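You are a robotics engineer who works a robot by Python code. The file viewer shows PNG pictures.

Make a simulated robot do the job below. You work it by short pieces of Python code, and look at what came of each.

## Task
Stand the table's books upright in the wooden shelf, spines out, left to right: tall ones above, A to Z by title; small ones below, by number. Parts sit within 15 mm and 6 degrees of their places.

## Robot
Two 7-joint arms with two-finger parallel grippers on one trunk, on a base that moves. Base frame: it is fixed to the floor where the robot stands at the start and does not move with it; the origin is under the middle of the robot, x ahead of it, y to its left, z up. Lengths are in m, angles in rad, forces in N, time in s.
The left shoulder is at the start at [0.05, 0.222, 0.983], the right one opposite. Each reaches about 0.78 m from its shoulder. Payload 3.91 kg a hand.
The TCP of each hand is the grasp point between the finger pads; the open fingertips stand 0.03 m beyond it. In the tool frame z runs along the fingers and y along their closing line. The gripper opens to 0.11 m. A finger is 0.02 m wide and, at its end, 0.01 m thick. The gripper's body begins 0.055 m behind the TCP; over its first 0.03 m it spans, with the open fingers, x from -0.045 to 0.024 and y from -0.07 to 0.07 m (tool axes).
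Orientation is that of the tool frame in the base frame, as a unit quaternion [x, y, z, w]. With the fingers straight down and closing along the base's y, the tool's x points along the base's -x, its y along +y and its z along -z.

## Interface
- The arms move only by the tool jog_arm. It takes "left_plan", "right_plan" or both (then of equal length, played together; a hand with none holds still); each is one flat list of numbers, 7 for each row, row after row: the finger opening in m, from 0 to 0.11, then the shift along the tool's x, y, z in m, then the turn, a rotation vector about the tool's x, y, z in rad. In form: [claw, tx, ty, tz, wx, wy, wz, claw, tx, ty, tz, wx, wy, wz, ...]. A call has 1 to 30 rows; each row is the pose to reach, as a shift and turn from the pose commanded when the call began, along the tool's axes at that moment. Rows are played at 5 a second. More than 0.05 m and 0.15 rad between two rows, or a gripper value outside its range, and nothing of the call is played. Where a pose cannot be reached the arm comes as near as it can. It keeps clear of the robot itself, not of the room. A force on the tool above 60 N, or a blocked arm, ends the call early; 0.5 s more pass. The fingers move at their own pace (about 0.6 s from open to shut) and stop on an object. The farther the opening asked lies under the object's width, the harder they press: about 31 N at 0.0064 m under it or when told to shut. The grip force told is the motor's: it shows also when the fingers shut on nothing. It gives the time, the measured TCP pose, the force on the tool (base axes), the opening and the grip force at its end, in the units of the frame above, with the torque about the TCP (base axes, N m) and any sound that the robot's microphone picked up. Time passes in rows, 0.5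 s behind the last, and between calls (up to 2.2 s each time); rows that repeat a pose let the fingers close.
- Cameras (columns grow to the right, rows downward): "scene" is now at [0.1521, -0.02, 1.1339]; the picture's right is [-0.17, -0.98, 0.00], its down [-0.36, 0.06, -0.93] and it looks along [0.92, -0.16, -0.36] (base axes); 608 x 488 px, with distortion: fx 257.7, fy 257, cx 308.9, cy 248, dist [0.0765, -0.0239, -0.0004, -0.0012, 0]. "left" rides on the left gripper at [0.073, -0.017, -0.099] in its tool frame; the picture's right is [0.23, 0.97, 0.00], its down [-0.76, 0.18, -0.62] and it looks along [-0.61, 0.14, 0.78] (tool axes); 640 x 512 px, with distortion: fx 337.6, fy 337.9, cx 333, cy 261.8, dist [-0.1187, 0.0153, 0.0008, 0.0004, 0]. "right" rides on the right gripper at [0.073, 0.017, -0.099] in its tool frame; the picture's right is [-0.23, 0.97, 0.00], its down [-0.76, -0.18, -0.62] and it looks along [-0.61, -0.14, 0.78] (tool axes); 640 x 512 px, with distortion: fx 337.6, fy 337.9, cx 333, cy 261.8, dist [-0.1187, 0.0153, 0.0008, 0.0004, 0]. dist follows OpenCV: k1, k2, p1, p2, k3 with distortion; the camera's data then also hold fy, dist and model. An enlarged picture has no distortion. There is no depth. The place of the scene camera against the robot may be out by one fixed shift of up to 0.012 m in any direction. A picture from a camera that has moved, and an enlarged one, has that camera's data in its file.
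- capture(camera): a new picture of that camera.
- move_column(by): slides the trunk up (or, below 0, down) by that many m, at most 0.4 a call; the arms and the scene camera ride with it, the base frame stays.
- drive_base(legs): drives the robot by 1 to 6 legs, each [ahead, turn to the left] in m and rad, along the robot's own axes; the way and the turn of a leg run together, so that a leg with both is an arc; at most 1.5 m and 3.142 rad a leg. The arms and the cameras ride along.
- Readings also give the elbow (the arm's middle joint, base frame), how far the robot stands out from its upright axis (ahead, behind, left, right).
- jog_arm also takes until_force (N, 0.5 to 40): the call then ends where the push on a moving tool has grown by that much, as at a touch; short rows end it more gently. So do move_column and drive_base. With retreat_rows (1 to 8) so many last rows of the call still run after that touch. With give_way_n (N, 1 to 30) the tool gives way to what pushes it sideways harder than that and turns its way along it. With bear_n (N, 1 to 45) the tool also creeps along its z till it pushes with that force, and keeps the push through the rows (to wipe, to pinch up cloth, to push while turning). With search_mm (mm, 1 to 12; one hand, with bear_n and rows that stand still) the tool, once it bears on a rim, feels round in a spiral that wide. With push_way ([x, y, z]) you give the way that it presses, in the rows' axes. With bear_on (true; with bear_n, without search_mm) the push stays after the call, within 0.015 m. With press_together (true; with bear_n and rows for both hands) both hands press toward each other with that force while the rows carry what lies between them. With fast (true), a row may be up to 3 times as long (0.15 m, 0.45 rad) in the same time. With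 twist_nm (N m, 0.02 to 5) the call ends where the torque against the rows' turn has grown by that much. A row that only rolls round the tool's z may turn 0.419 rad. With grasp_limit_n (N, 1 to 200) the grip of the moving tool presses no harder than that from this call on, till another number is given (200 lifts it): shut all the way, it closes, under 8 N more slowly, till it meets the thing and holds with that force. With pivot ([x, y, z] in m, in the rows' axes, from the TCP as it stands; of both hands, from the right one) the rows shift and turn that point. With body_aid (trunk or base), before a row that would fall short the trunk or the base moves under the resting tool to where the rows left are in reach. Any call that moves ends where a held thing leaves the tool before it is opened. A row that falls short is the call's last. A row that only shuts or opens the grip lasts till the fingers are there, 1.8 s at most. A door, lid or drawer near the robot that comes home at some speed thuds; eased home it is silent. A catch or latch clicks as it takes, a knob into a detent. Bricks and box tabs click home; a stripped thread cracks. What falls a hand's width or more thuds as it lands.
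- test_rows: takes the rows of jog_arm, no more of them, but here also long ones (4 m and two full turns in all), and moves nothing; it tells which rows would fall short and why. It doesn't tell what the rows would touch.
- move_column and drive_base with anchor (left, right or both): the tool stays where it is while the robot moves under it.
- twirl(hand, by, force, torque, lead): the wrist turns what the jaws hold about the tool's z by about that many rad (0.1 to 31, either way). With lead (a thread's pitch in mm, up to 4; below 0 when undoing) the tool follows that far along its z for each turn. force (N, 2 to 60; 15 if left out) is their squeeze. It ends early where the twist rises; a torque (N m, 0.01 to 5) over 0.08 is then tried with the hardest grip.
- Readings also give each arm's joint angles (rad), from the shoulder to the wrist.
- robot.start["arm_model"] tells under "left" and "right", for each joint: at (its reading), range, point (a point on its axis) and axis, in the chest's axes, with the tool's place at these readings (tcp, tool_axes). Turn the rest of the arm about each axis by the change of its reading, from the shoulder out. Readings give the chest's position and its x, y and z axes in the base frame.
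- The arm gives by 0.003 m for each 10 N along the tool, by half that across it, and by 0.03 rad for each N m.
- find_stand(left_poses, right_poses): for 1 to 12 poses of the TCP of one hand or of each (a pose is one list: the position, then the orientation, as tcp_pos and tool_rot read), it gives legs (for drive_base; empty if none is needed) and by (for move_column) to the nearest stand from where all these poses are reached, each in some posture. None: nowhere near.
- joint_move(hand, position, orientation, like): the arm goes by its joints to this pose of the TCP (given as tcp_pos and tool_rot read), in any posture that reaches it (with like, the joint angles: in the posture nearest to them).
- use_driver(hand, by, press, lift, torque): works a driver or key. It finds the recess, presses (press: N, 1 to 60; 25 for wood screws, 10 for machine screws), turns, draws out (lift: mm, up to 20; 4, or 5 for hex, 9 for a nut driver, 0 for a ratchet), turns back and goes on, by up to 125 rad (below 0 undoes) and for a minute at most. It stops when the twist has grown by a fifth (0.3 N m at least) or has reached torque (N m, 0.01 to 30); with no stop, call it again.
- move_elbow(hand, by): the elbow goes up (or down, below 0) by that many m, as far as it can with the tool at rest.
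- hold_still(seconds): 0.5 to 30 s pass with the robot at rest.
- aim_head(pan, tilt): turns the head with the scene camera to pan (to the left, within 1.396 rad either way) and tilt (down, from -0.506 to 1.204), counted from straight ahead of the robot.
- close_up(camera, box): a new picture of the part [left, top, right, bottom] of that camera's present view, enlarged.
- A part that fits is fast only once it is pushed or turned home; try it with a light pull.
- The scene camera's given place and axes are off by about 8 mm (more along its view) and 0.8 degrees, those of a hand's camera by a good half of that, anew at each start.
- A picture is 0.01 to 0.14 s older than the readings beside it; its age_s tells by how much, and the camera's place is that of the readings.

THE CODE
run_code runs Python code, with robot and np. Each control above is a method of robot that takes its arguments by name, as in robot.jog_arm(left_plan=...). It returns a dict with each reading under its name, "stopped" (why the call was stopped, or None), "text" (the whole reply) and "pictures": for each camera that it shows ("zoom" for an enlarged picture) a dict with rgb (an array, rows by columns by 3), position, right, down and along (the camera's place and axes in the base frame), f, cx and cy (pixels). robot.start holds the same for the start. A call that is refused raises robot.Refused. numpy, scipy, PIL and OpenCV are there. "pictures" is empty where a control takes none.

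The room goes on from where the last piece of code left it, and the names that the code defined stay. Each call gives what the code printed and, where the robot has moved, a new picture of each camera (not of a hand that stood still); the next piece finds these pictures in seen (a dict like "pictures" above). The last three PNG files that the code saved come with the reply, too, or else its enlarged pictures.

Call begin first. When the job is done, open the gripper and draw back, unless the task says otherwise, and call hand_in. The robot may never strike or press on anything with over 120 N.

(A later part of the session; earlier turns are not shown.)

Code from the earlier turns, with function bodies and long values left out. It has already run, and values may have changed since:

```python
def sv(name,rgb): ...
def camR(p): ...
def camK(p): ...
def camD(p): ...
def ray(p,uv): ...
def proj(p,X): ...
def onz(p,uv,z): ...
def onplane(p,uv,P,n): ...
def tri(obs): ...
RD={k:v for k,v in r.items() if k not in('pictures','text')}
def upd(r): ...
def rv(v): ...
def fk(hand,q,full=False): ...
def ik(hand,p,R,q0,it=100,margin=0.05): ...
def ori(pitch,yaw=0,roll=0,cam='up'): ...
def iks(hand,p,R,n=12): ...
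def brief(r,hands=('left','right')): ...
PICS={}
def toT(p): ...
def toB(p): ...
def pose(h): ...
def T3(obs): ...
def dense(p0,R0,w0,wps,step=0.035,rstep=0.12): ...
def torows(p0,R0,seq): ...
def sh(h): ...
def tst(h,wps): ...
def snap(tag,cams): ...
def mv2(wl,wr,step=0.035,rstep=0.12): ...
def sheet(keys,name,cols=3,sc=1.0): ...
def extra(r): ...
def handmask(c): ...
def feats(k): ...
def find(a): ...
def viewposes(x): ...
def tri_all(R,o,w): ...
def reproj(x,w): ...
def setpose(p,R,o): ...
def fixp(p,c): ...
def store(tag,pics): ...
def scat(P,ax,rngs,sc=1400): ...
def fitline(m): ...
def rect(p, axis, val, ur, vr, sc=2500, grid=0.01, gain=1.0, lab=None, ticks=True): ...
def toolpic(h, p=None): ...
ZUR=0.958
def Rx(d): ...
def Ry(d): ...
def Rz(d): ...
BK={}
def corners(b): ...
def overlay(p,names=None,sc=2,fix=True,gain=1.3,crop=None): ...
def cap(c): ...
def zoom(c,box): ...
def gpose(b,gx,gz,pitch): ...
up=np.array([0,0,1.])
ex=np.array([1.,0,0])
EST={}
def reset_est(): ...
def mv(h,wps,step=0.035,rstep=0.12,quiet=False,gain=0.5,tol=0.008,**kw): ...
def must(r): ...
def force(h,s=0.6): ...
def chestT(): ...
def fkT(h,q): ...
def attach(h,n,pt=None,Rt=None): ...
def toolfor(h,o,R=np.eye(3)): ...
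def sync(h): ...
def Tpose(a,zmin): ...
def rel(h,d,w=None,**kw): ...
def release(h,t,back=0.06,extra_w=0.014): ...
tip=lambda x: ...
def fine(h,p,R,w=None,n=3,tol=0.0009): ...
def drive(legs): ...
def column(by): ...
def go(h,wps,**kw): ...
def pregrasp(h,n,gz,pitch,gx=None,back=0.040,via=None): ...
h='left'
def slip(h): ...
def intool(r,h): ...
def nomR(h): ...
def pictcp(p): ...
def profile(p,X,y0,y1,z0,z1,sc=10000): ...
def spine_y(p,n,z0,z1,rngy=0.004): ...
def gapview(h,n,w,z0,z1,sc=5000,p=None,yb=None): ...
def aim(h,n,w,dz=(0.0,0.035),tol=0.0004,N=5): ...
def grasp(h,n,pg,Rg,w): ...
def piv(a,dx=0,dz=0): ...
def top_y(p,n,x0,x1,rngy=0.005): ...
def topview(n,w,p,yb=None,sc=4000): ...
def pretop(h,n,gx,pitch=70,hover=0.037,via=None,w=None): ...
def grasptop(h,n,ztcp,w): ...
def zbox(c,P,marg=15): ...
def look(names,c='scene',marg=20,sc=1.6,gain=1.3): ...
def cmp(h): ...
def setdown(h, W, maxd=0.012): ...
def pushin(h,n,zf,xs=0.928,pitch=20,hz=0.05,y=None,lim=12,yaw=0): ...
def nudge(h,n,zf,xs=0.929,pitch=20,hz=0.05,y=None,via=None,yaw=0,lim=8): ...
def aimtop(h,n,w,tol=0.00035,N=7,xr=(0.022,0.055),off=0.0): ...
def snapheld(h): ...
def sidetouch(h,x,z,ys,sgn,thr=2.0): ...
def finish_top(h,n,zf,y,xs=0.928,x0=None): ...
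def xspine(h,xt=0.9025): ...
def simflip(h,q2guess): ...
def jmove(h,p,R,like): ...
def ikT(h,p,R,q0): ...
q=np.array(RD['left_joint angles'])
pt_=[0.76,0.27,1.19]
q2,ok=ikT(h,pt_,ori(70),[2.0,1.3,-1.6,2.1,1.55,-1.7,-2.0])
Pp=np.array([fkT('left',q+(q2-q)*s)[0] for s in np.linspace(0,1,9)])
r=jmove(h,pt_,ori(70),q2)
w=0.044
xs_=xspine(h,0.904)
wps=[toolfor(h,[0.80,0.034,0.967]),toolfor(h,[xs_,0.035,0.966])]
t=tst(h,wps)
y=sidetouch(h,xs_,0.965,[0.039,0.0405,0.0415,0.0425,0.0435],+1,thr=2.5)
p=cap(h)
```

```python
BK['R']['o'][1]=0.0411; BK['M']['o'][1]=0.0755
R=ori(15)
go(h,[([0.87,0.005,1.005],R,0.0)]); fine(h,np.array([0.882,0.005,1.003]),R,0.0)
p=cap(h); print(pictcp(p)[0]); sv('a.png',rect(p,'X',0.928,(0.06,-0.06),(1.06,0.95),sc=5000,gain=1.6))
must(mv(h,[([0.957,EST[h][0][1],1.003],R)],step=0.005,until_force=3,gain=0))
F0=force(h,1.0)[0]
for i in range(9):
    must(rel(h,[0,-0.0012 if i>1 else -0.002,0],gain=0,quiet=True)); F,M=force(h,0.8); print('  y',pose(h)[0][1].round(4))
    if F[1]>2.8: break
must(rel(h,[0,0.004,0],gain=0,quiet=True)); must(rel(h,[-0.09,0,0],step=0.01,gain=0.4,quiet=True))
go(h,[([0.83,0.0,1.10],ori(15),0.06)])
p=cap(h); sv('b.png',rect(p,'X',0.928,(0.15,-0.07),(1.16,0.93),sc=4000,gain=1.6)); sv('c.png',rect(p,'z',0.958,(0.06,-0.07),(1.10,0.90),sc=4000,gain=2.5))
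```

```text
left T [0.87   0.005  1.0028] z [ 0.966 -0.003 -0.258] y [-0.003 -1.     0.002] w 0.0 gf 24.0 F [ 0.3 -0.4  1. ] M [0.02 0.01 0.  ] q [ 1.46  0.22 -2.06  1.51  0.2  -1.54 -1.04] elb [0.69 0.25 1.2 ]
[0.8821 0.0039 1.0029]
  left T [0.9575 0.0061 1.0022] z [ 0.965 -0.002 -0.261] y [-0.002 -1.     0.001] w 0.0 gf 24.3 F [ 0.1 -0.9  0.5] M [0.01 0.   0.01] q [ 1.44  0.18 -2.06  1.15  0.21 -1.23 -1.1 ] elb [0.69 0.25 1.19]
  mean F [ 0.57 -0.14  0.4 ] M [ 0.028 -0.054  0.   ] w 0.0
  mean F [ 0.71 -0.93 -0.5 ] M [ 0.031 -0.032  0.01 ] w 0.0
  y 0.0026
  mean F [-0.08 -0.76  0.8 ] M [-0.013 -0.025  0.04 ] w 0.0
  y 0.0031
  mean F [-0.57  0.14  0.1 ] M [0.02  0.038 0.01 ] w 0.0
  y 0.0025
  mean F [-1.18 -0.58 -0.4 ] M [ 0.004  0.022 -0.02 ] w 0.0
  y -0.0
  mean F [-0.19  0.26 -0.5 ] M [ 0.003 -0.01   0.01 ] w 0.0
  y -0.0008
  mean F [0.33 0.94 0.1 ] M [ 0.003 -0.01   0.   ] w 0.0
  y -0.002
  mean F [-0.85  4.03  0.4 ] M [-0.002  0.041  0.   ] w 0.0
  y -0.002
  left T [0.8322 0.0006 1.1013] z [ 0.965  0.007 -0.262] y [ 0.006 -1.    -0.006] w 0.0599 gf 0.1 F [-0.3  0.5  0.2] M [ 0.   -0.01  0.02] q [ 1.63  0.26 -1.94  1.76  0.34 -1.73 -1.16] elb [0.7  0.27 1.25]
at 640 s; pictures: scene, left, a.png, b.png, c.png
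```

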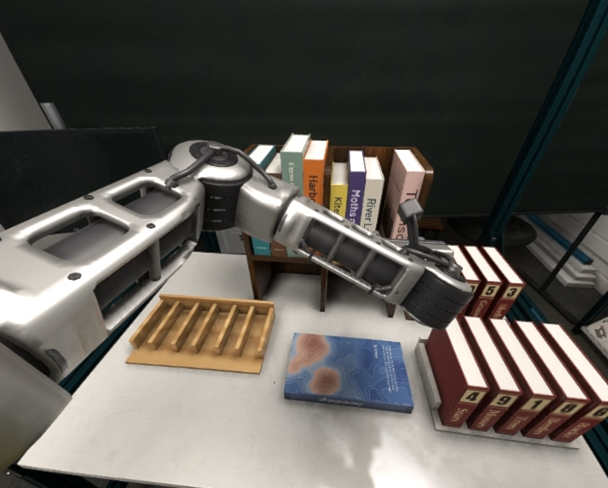

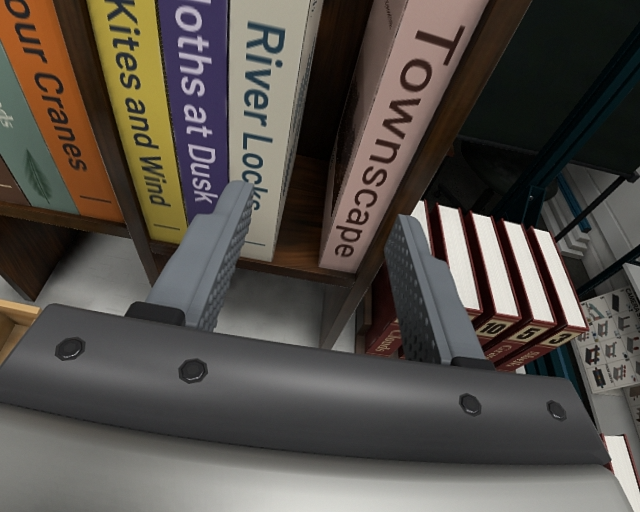

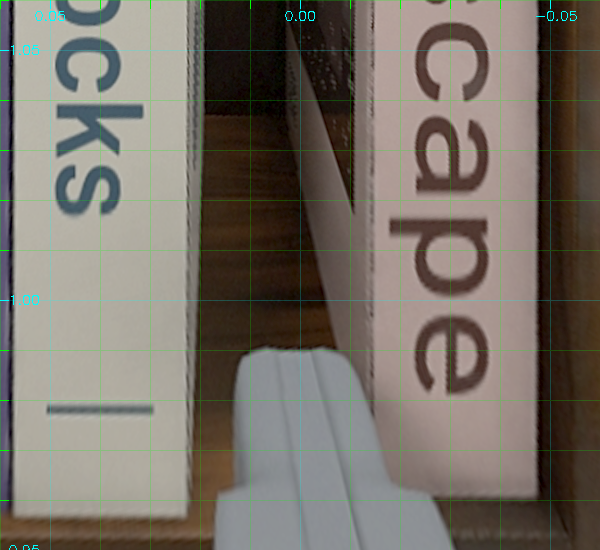

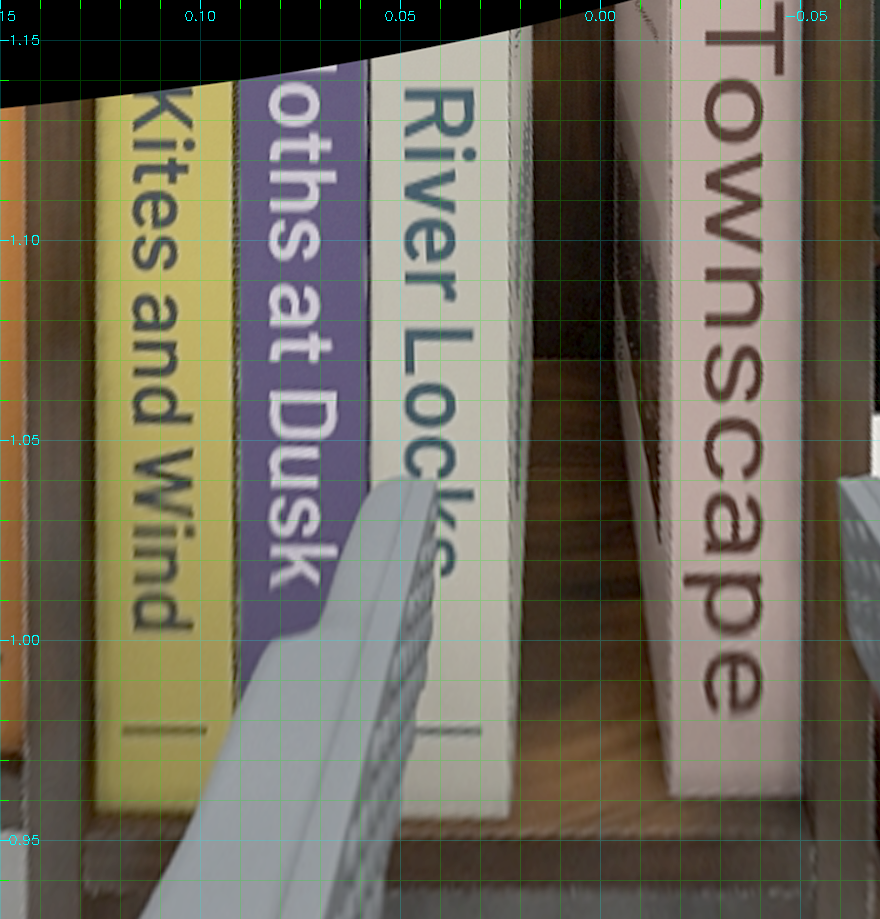

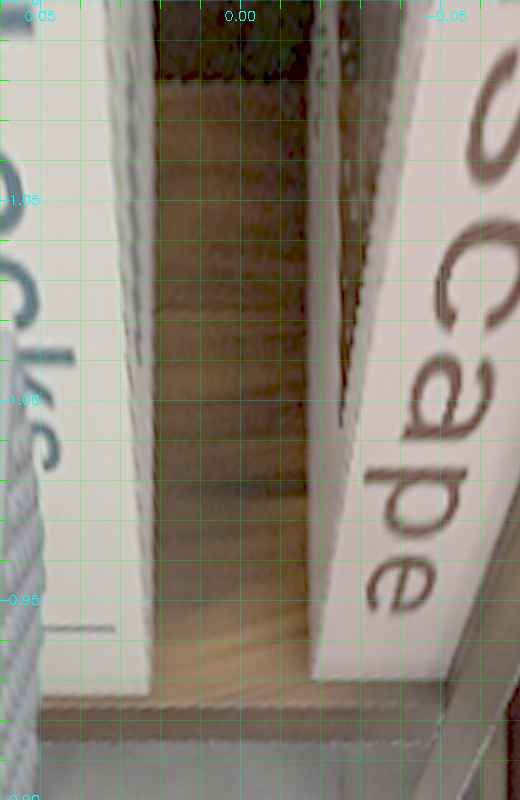

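```python
BK['T']['o'][1]=-0.034
R=ori(65)
go(h,[([0.80,0.05,1.05],ori(35),0.11),([0.80,0.07,0.95],R),([0.842,0.07,0.90],R)],step=0.025)
sv('a.png',overlay(cap(h),['S'],sc=1.6))
must(mv(h,[([0.843,0.07,0.8175],R)],step=0.008,until_force=4))
go(h,[([0.74,0.07,0.8175],R)],step=0.008,until_force=8)
sv('b.png',rect(cap('scene'),'z',0.8115,(0.30,-0.12),(0.86,0.45),sc=2000))
```

```text
left T [0.8388 0.0689 0.9008] z [ 0.425  0.    -0.905] y [ 0. -1.  0.] w 0.1098 gf 0.0 F [-0.6  0.5 -0.6] M [-0.01 -0.   -0.02] q [ 1.34  0.48 -1.8   1.48  0.92 -1.18 -1.56] elb [0.7  0.33 1.17]
  left T [0.8435 0.0702 0.8188] z [ 0.425  0.    -0.905] y [ 0. -1.  0.] w 0.1098 gf 0.0 F [-0.  -0.5 -0.2] M [0.02 0.02 0.03] q [ 1.21  0.38 -1.87  1.26  0.84 -1.02 -1.55] elb [0.69 0.31 1.13]
  left T [0.7413 0.071  0.8172] z [ 0.425  0.    -0.905] y [ 0.002 -1.     0.   ] w 0.1098 gf 0.1 F [0.8 1.2 1.1] M [-0.06 -0.02  0.01] q [ 1.18  0.43 -1.93  1.64  0.67 -1.22 -1.23] elb [0.68 0.32 1.13]
at 652 s; pictures: scene, left, a.png, b.png
```

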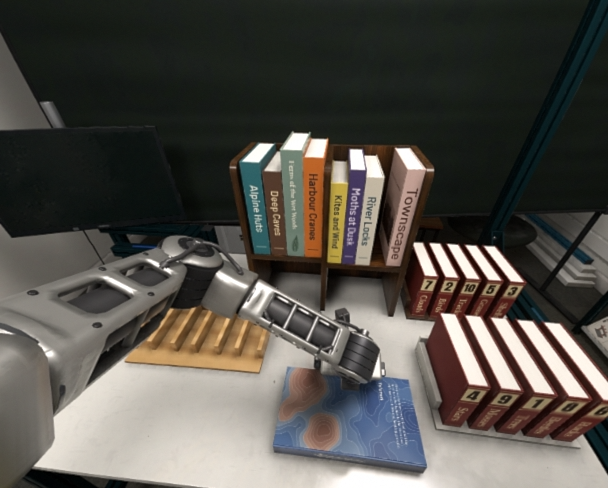

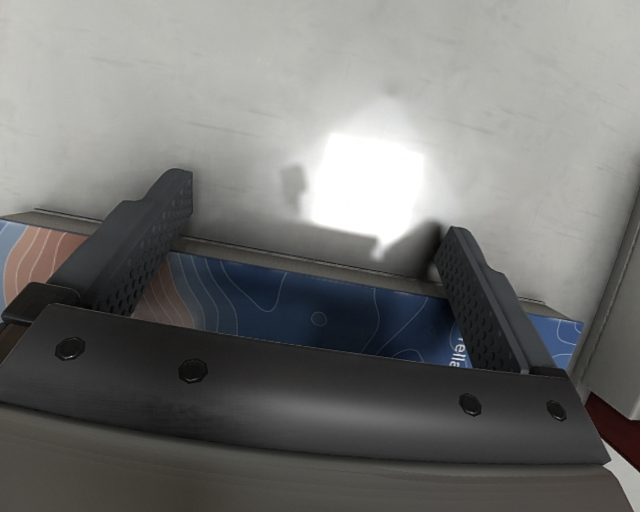

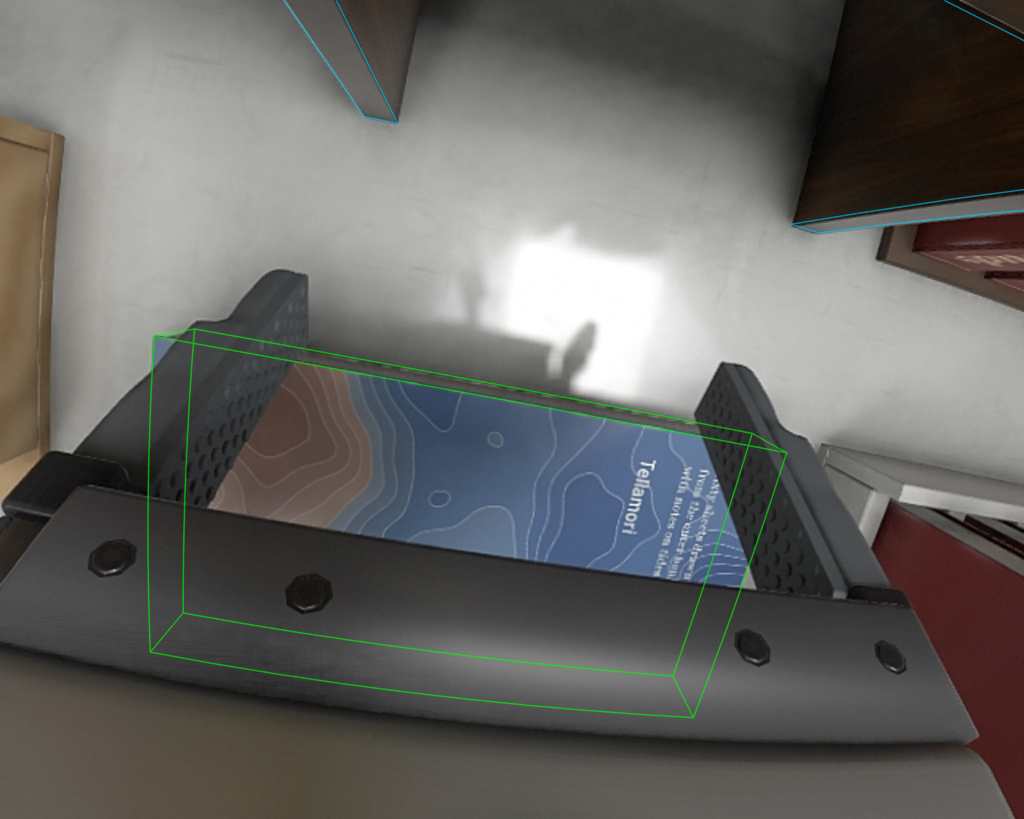

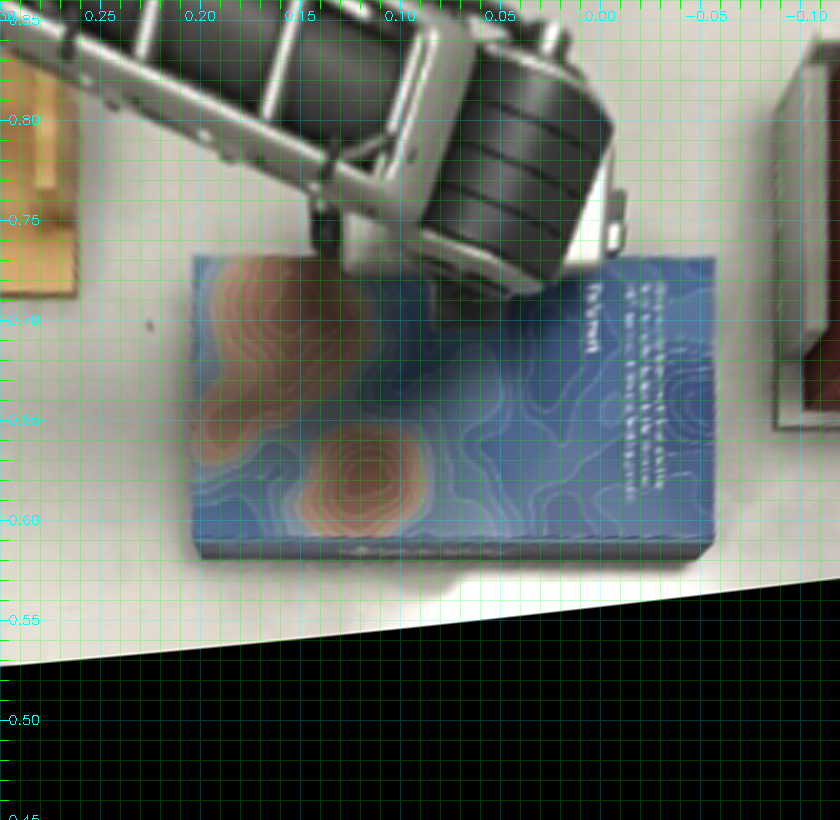

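```python
go(h,[([0.69,0.07,0.8175],R)],step=0.008,until_force=6)
upd(robot.aim_head(pan=0.2,tilt=1.15)); sv('a.png',cap('scene')['rgb'])
go(h,[([0.64,0.07,0.8175],R)],step=0.004,until_force=3)
go(h,[([0.648,0.07,0.8185],R),([0.66,0.07,0.90],R)],step=0.015)
sv('b.png',rect(cap('scene'),'z',0.8115,(0.30,-0.12),(0.70,0.40),sc=2400)); sv('c.png',rect(cap(h),'z',0.8115,(0.30,-0.12),(0.70,0.40),sc=2400))
```

```text
left T [0.6904 0.0701 0.8163] z [ 0.417 -0.003 -0.909] y [-0.    -1.     0.003] w 0.1098 gf 0.0 F [ 1.2 -0.8  2. ] M [-0.03 -0.02  0.02] q [ 1.14  0.42 -1.94  1.77  0.61 -1.33 -1.11] elb [0.68 0.32 1.11]
  note: stopped in row 11 (left hand): the force on the tool changed by as much as was asked; the commanded pose now lies on the row's line, as far along as the tool got
  !! stopped stopped in row 11 (left hand): the force on the tool changed by as much as was asked; the commanded pose now lies on the row's line, as far along as the tool got err 0.0158 0.005
  left T [0.6558 0.0697 0.8178] z [ 0.419 -0.    -0.908] y [ 0.002 -1.     0.001] w 0.1098 gf 0.1 F [-0.8  0.4 -0.7] M [0.04 0.02 0.  ] q [ 1.1   0.4  -1.95  1.85  0.56 -1.4  -1.03] elb [0.68 0.32 1.11]
Traceback (most recent call last):
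  File "code86", line 4, in <module>
    go(h,[([0.64,0.07,0.8175],R)],step=0.004,until_force=3)
    ~~^^^^^^^^^^^^^^^^^^^^^^^^^^^^^^^^^^^^^^^^^^^^^^^^^^^^^
  File "code33", line 12, in go
    return must(mv(h,wps,**kw))
  File "code20", line 22, in must
    if not r['ok']: raise RuntimeError('move fell short')
                    ^^^^^^^^^^^^^^^^^^^^^^^^^^^^^^^^^^^^^
RuntimeError: move fell short
at 658 s; pictures: scene, left, a.png
```

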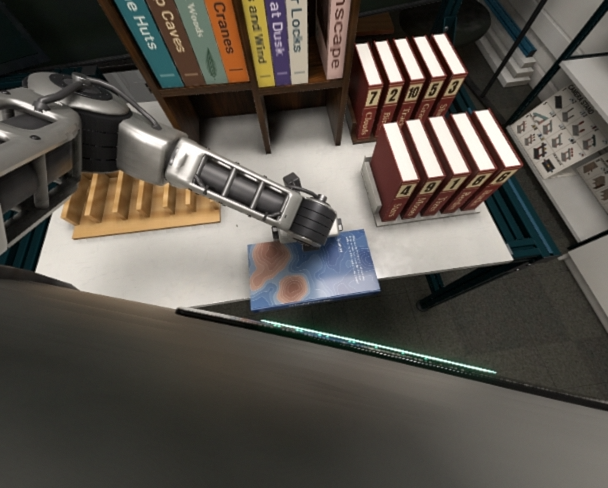

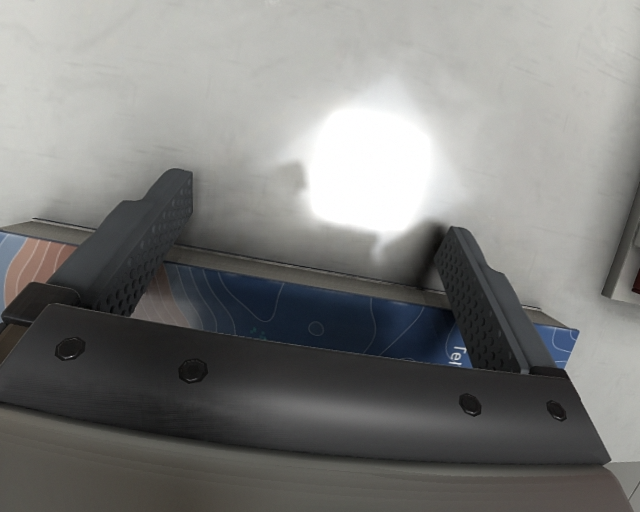

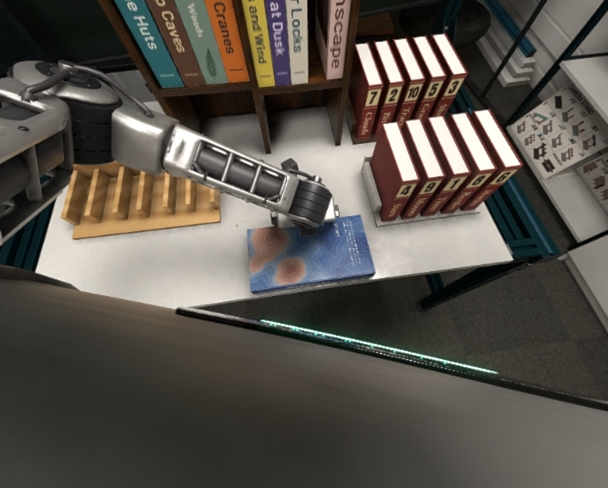

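```python
go(h,[([0.664,0.07,0.8185],R),([0.67,0.07,0.93],R),([0.66,0.07,0.96],ori(80))],step=0.02)
p=cap(h); sv('b.png',rect(p,'z',0.8115,(0.30,-0.12),(0.70,0.30),sc=2400,gain=1.5)); sv('c.png',rect(p,'z',0.780,(0.30,-0.12),(0.70,0.30),sc=2400,gain=1.5))
```

```text
left T [0.6595 0.0686 0.9585] z [ 0.177  0.005 -0.984] y [-0.004 -1.    -0.005] w 0.1098 gf 0.1 F [0.3 0.5 0.4] M [-0.02  0.03 -0.01] q [ 1.34  0.53 -1.65  2.05  1.13 -1.55 -1.25] elb [0.7  0.35 1.17]
at 661 s; pictures: scene, left, b.png, c.png
```

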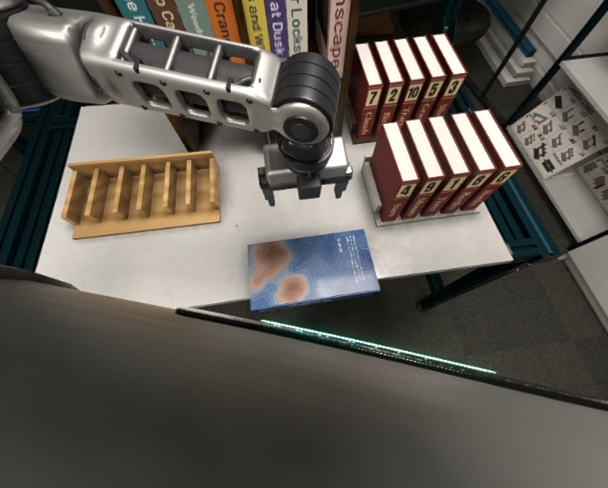

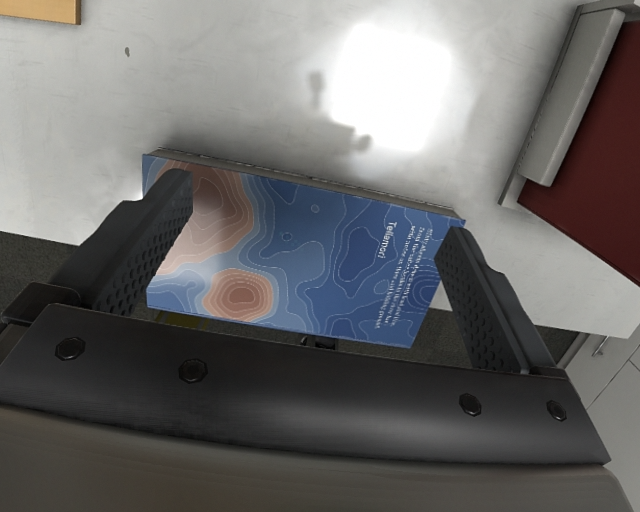

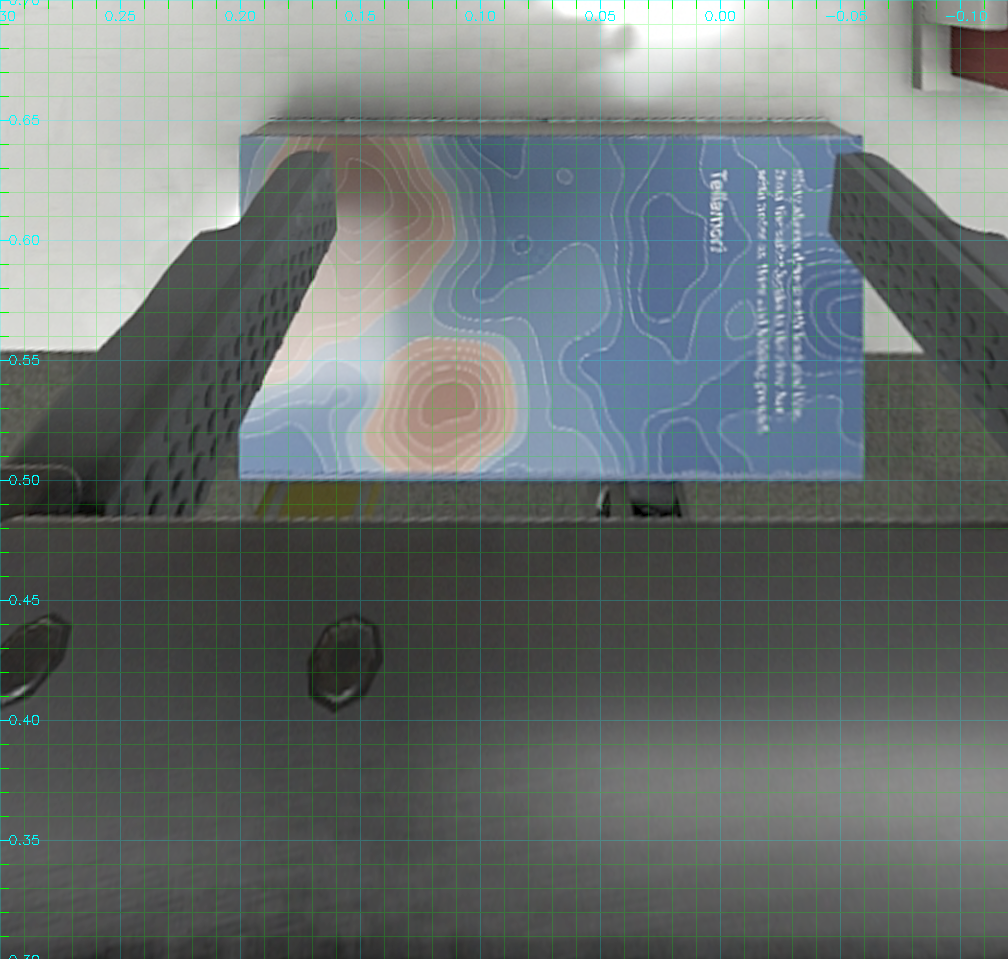

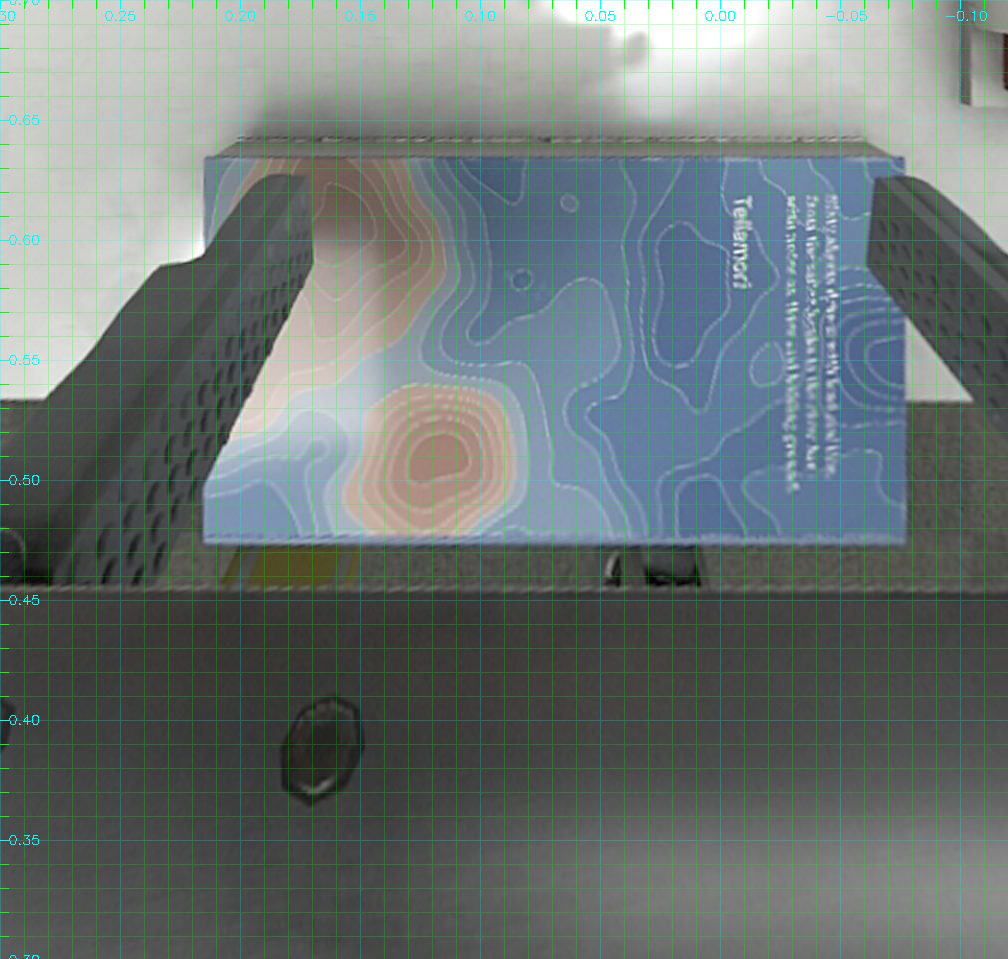

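```python
go(h,[([0.668,0.07,0.90],R),([0.664,0.07,0.8175],R)],step=0.015)
go(h,[([0.6400,0.07,0.8175],R)],step=0.002)
go(h,[([0.650,0.07,0.8185],R),([0.66,0.07,0.93],R),([0.65,0.07,0.96],ori(80))],step=0.015)
p=cap(h); sv('b.png',rect(p,'z',0.8115,(0.30,-0.12),(0.70,0.45),sc=2400,gain=1.5))
go(h,[([0.70,0.2,1.10],ori(65)),([0.74,0.36,1.15],ori(50))])
```

```text
left T [0.6652 0.0712 0.8175] z [ 0.424 -0.    -0.905] y [-0.002 -1.    -0.   ] w 0.1098 gf 0.0 F [-0.7 -0.   0. ] M [0.03 0.02 0.01] q [ 1.11  0.41 -1.95  1.84  0.57 -1.4  -1.05] elb [0.67 0.32 1.11]
  left T [0.6402 0.0693 0.817 ] z [ 0.425  0.    -0.905] y [ 0. -1.  0.] w 0.1098 gf 0.0 F [ 1.4 -0.8  2.5] M [-0.07  0.02 -0.01] q [ 1.08  0.38 -1.95  1.88  0.54 -1.45 -1.  ] elb [0.67 0.31 1.1 ]
  left T [0.6489 0.0698 0.9603] z [ 0.173  0.002 -0.985] y [-0.004 -1.    -0.003] w 0.1098 gf 0.0 F [ 0.7 -0.6  0.5] M [-0.02  0.    0.03] q [ 1.33  0.52 -1.65  2.08  1.13 -1.56 -1.22] elb [0.7  0.35 1.17]
Traceback (most recent call last):
  File "code88", line 6, in <module>
    go(h,[([0.70,0.2,1.10],ori(65)),([0.74,0.36,1.15],ori(50))])
    ~~^^^^^^^^^^^^^^^^^^^^^^^^^^^^^^^^^^^^^^^^^^^^^^^^^^^^^^^^^^
  File "code33", line 11, in go
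    if 'every row is in reach' not in t: raise RuntimeError('would fall short: '+t)
                                         ^^^^^^^^^^^^^^^^^^^^^^^^^^^^^^^^^^^^^^^^^^
RuntimeError: would fall short: left hand would fall short: row 6 (row 6: joint 4 at its end (1 is at the shoulder); short by 0.018 m and 0.035 rad; another posture of the arm reaches the last pose; with body_aid the robot looks for a place from which the rows are in reach)
at 669 s; pictures: scene, left, b.png
```

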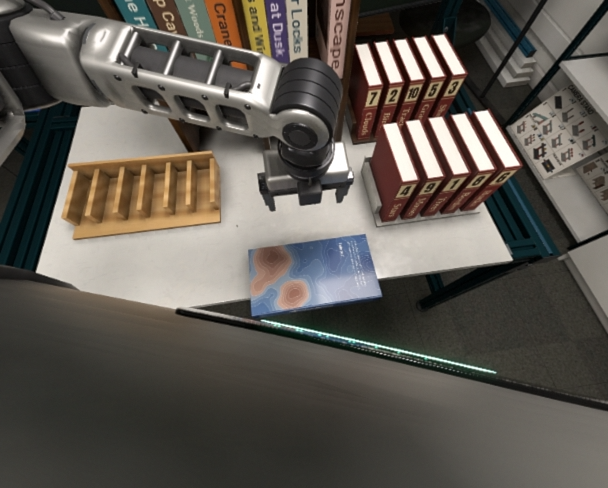

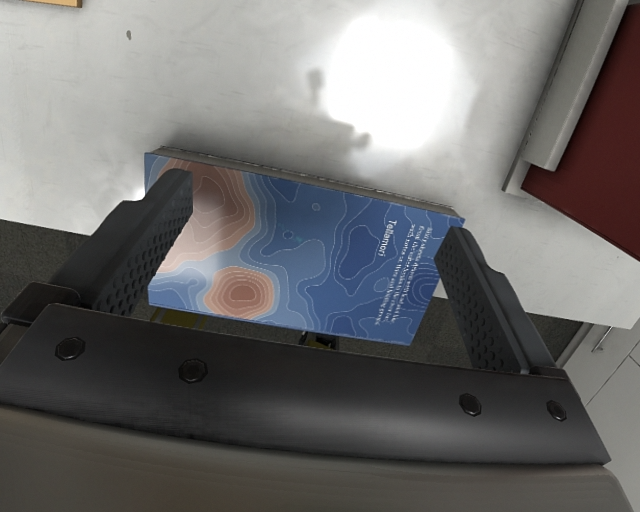

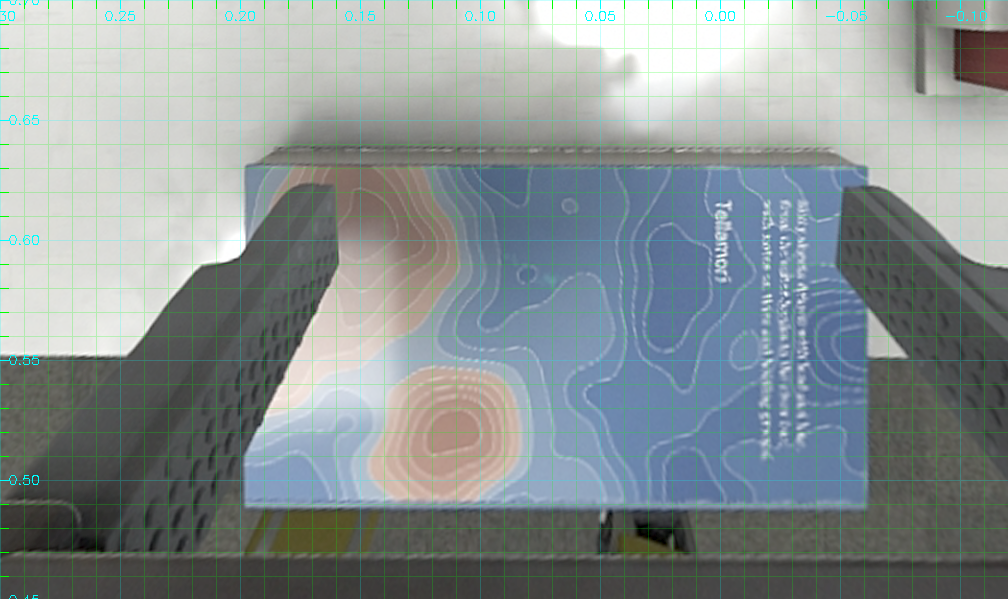

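```python
BK['S'].update(o=np.array([0.488,0.1985,0.7957]),R=Rx(90),d=(0.143,0.0315,0.260))
go(h,[([0.76,0.2,1.08],ori(65)),([0.77,0.30,1.17],ori(55,-10))])
drive([[0,0.35],[-0.26,0]])
upd(robot.aim_head(pan=0,tilt=0.6))
column(-0.14); sh('left'); sh('right')
h='right'
pg,Rg=gpose(BK['S'],0.008,0.135,20); print(pg,Rg)
print(tst(h,[([0.45,-0.12,0.95],Rx(45)@ori(20)),(pg-0.06*ex,Rg),(pg,Rg),(pg+0.1*up,Rg),([0.50,0.03,1.02],ori(20))]))
```

```text
left T [0.77   0.3019 1.169 ] z [ 0.565 -0.101 -0.819] y [-0.173 -0.985  0.002] w 0.1098 gf 0.1 F [-0.1  0.4  0.8] M [ 0.01 -0.03  0.04] q [ 1.7   1.5  -1.34  2.32  1.31 -1.49 -2.15] elb [0.55 0.58 1.25]
  drive stopped: None chest [0.028 0.117 1.238] heading 0.3
  column None [0.0611, 0.1043, 1.0999]
  left T [0.4202 0.4572 1.029 ] z [ 0.564  0.102 -0.819] y [ 0.179 -0.984  0.001] w 0.1098 gf 0.2 F [-0.6  0.2  0.4] M [-0.01 -0.   -0.01] q [ 1.65  1.49 -1.3   2.32  1.31 -1.49 -2.15] elb [0.12 0.64 1.11]
  right T [ 0.4612 -0.119   1.208 ] z [ 0.94   0.001 -0.342] y [ 0.003 -1.     0.004] w 0.0039 gf 0.1 F [-0.3  0.3  0.2] M [-0.    0.01 -0.03] q [ 2.24  1.19 -1.53  2.33  1.09 -1.37 -1.96] elb [ 0.18 -0.37  1.18]
[0.496  0.0635 0.7957] [[ 0.342   0.      0.9397]
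 [-0.9397 -0.      0.342 ]
 [ 0.     -1.     -0.    ]]
right hand would fall short: row 1, 2, 3, 4, 5, 6 (row 1: joint 4 at its end (1 is at the shoulder); short by 0.043 m and 0.122 rad; another posture of the arm reaches the last pose; with body_aid the robot looks for a place from which the rows are in reach)
at 678 s; pictures: scene, right, left
```

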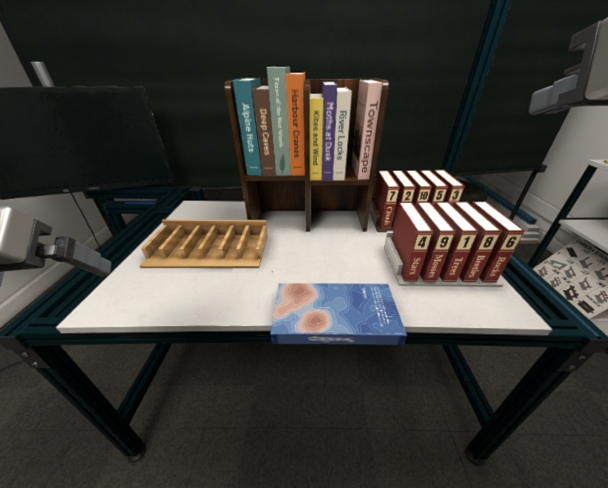

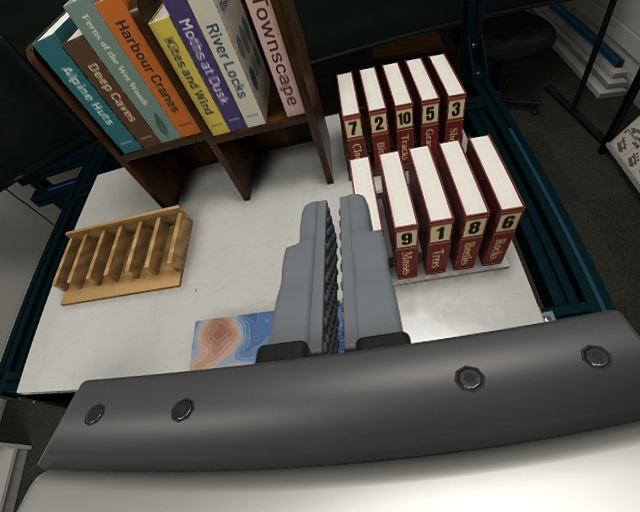

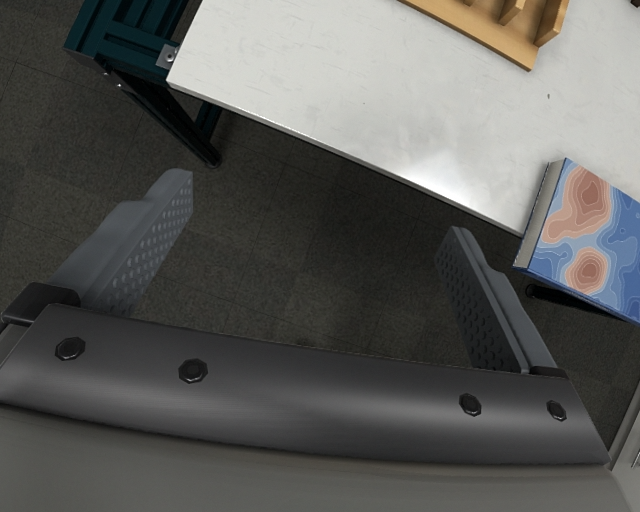

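```python
wps=[([0.53,0.0,1.15],ori(20),0.06),([0.52,0.04,0.96],Rx(45)@ori(20)),([0.44,0.05,0.90],Rg),(pg-0.06*ex,Rg)]
t=tst(h,wps+[(pg,Rg),(pg+0.12*up,Rg),([0.54,0.03,1.05],ori(20))]); print(t)
go(h,wps,step=0.03); fine(h,pg-0.055*ex,Rg,0.06); sh(h)
p=cap(h); print(pictcp(p)[0]); sv('a.png',overlay(p,['S'],sc=1.6)); sv('b.png',rect(p,'X',0.488,(0.22,-0.08),(0.85,0.72),sc=4000,gain=1.5))
```

```text
every row is in reach
  right T [0.4344 0.065  0.7955] z [0.939 0.343 0.   ] y [-0.001  0.002 -1.   ] w 0.0606 gf 0.1 F [ 0.7 -0.1  0.9] M [-0.    0.04  0.03] q [ 0.73  0.64 -1.81  1.93 -1.08 -1.24  0.37] elb [ 0.24 -0.27  0.91]
  right T [0.441  0.0632 0.7956] z [ 0.939  0.343 -0.004] y [-0.004  0.001 -1.   ] w 0.0606 gf 0.0 F [ 0.5  0.3 -0.6] M [-0.02  0.04  0.01] q [ 0.74  0.64 -1.8   1.92 -1.07 -1.23  0.38] elb [ 0.25 -0.27  0.91]
[0.4402 0.0631 0.7955]
at 684 s; pictures: scene, right, a.png, b.png
```

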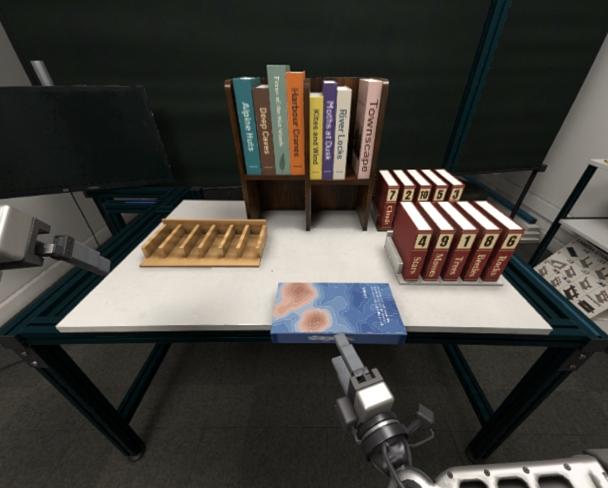

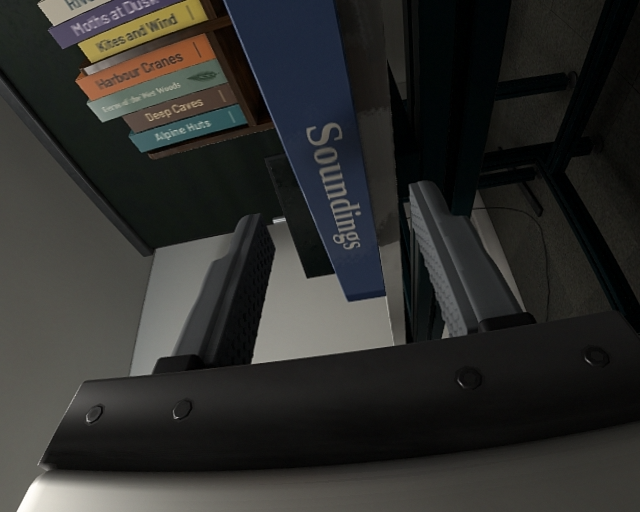

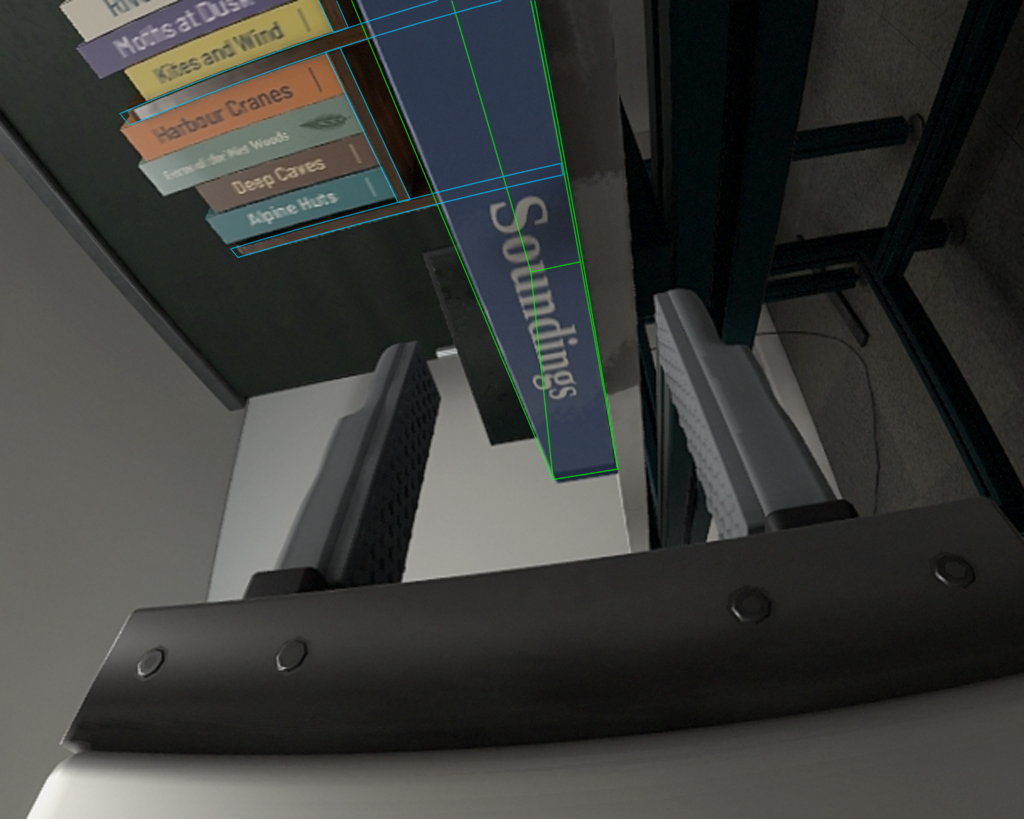

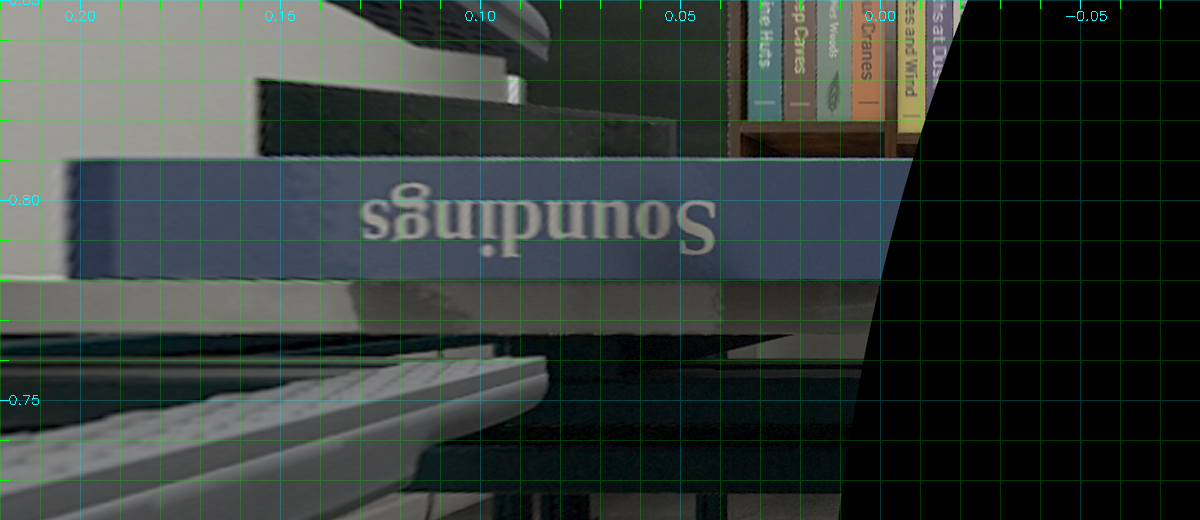

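```python
BK['S']['o']=np.array([0.487,0.1985,0.7955]); BK['S']['d']=(0.143,0.031,0.260)
must(mv(h,[([0.4955,pg[1],0.7957],Rg,0.06)],step=0.005,until_force=4,gain=0.3))
must(mv(h,[(None,None,0.04),(None,None,0.0),(None,None,0.0)],gain=0.3))
attach(h,'S'); snapheld(h); PICS['g0r']=cap(h)
must(rel(h,[0,0,0.02],step=0.005)); force(h); slip(h)
go(h,[(EST[h][0]+0.16*up,Rg)],step=0.02)
go(h,[([0.54,0.03,1.06],ori(20))],step=0.02,rstep=0.08); force(h); sync(h); slip(h)
sv('a.png',look(['S']))
```

```text
right T [0.4949 0.0618 0.7937] z [ 0.94   0.342 -0.003] y [-0.004  0.002 -1.   ] w 0.0606 gf 0.0 F [-0.4  0.6 -0.1] M [ 0.01 -0.02 -0.02] q [ 0.82  0.61 -1.76  1.78 -1.01 -1.11  0.45] elb [ 0.26 -0.25  0.92]
  right T [0.4943 0.0626 0.7951] z [ 0.94   0.342 -0.003] y [-0.004  0.002 -1.   ] w 0.0305 gf 31.4 F [ 0.6 -1.   1.8] M [-0.21  0.1   0.06] q [ 0.82  0.61 -1.76  1.78 -1.01 -1.11  0.45] elb [ 0.26 -0.25  0.92]
  right T [0.4957 0.064  0.8152] z [ 0.94   0.341 -0.006] y [-0.005 -0.004 -1.   ] w 0.0305 gf 31.0 F [-1.1  1.  -2.5] M [0.01 0.16 0.  ] q [ 0.86  0.62 -1.76  1.85 -0.95 -1.12  0.4 ] elb [ 0.27 -0.26  0.93]
  mean F [ 0.38 -0.2  -1.9 ] M [-0.017  0.12  -0.03 ] w 0.0305
  slip px [-0.02  0.02] 18
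  right T [0.4947 0.0641 0.9753] z [0.939 0.343 0.004] y [ 0.004 -0.001 -1.   ] w 0.0305 gf 32.0 F [ 1.1  0.  -1.7] M [-0.04  0.17 -0.02] q [ 1.11  0.73 -1.6   2.25 -0.5  -1.19  0.05] elb [ 0.29 -0.29  1.  ]
  right T [0.538  0.03   1.0582] z [ 0.941  0.001 -0.338] y [ 0.003 -1.     0.004] w 0.0305 gf 30.8 F [ 0.5 -0.6 -2.2] M [0.01 0.13 0.02] q [ 1.92  0.58 -1.84  2.15  0.53 -1.45 -1.39] elb [ 0.33 -0.25  1.18]
  mean F [-0.11 -0.66 -1.8 ] M [0.012 0.129 0.02 ] w 0.0305
  book S [0.5303 0.0298 0.9226] rpy [ 0.03 -0.15  0.18]
  slip px [16.22 49.2 ] 14
at 696 s; pictures: scene, right, a.png
```

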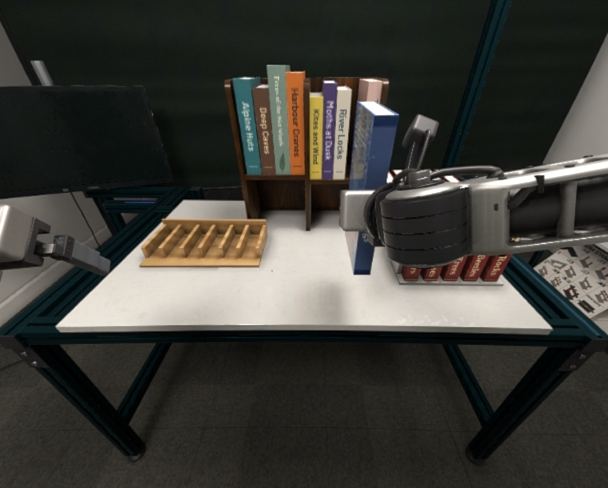

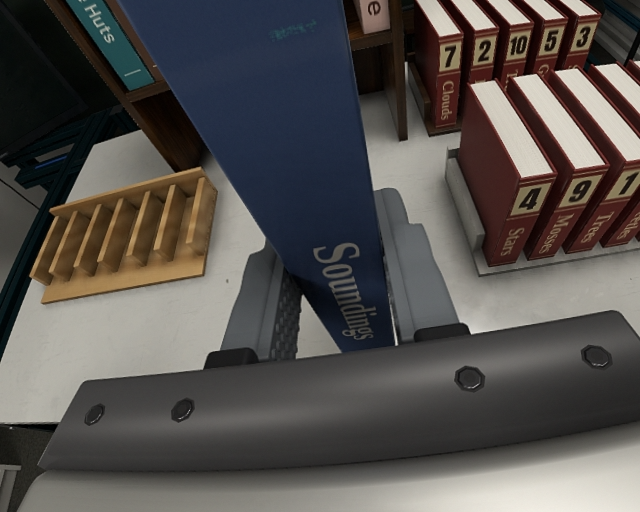

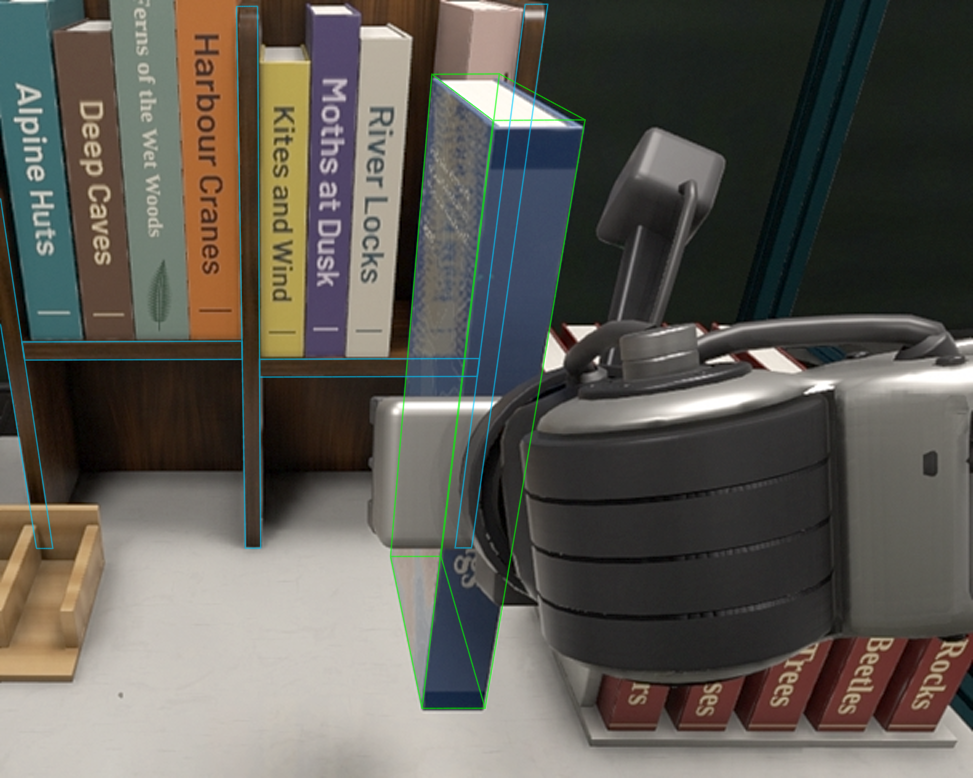

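```python
column(0.07); drive([[0.20,0]])
go(h,[toolfor(h,[0.76,0.003,0.968])],step=0.02); fine(h,*toolfor(h,[0.770,0.003,0.966])); sync(h); cmp(h)
sv('a.png',look(['S','R','T'],sc=2))
```

```text
column None [0.0613, 0.1032, 1.1707]
  drive stopped: None chest [0.229 0.117 1.17 ] heading 0.3
  right T [0.7686 0.0029 1.104 ] z [ 0.941  0.    -0.34 ] y [ 0. -1. -0.] w 0.0305 gf 30.9 F [-0.2 -0.5 -2.3] M [-0.01  0.12  0.01] q [ 1.86  0.66 -1.9   2.09  0.43 -1.32 -1.4 ] elb [ 0.52 -0.27  1.23]
  book S [0.7695 0.0051 0.9672] rpy [0.01 0.   0.18]
  pic tcp [0.7776 0.0058 1.1031] reading-pic [-0.1 -0.7 -0.3] est-pic [ 0.2 -1.8 -0.9]
at 703 s; pictures: scene, right, left, a.png
```

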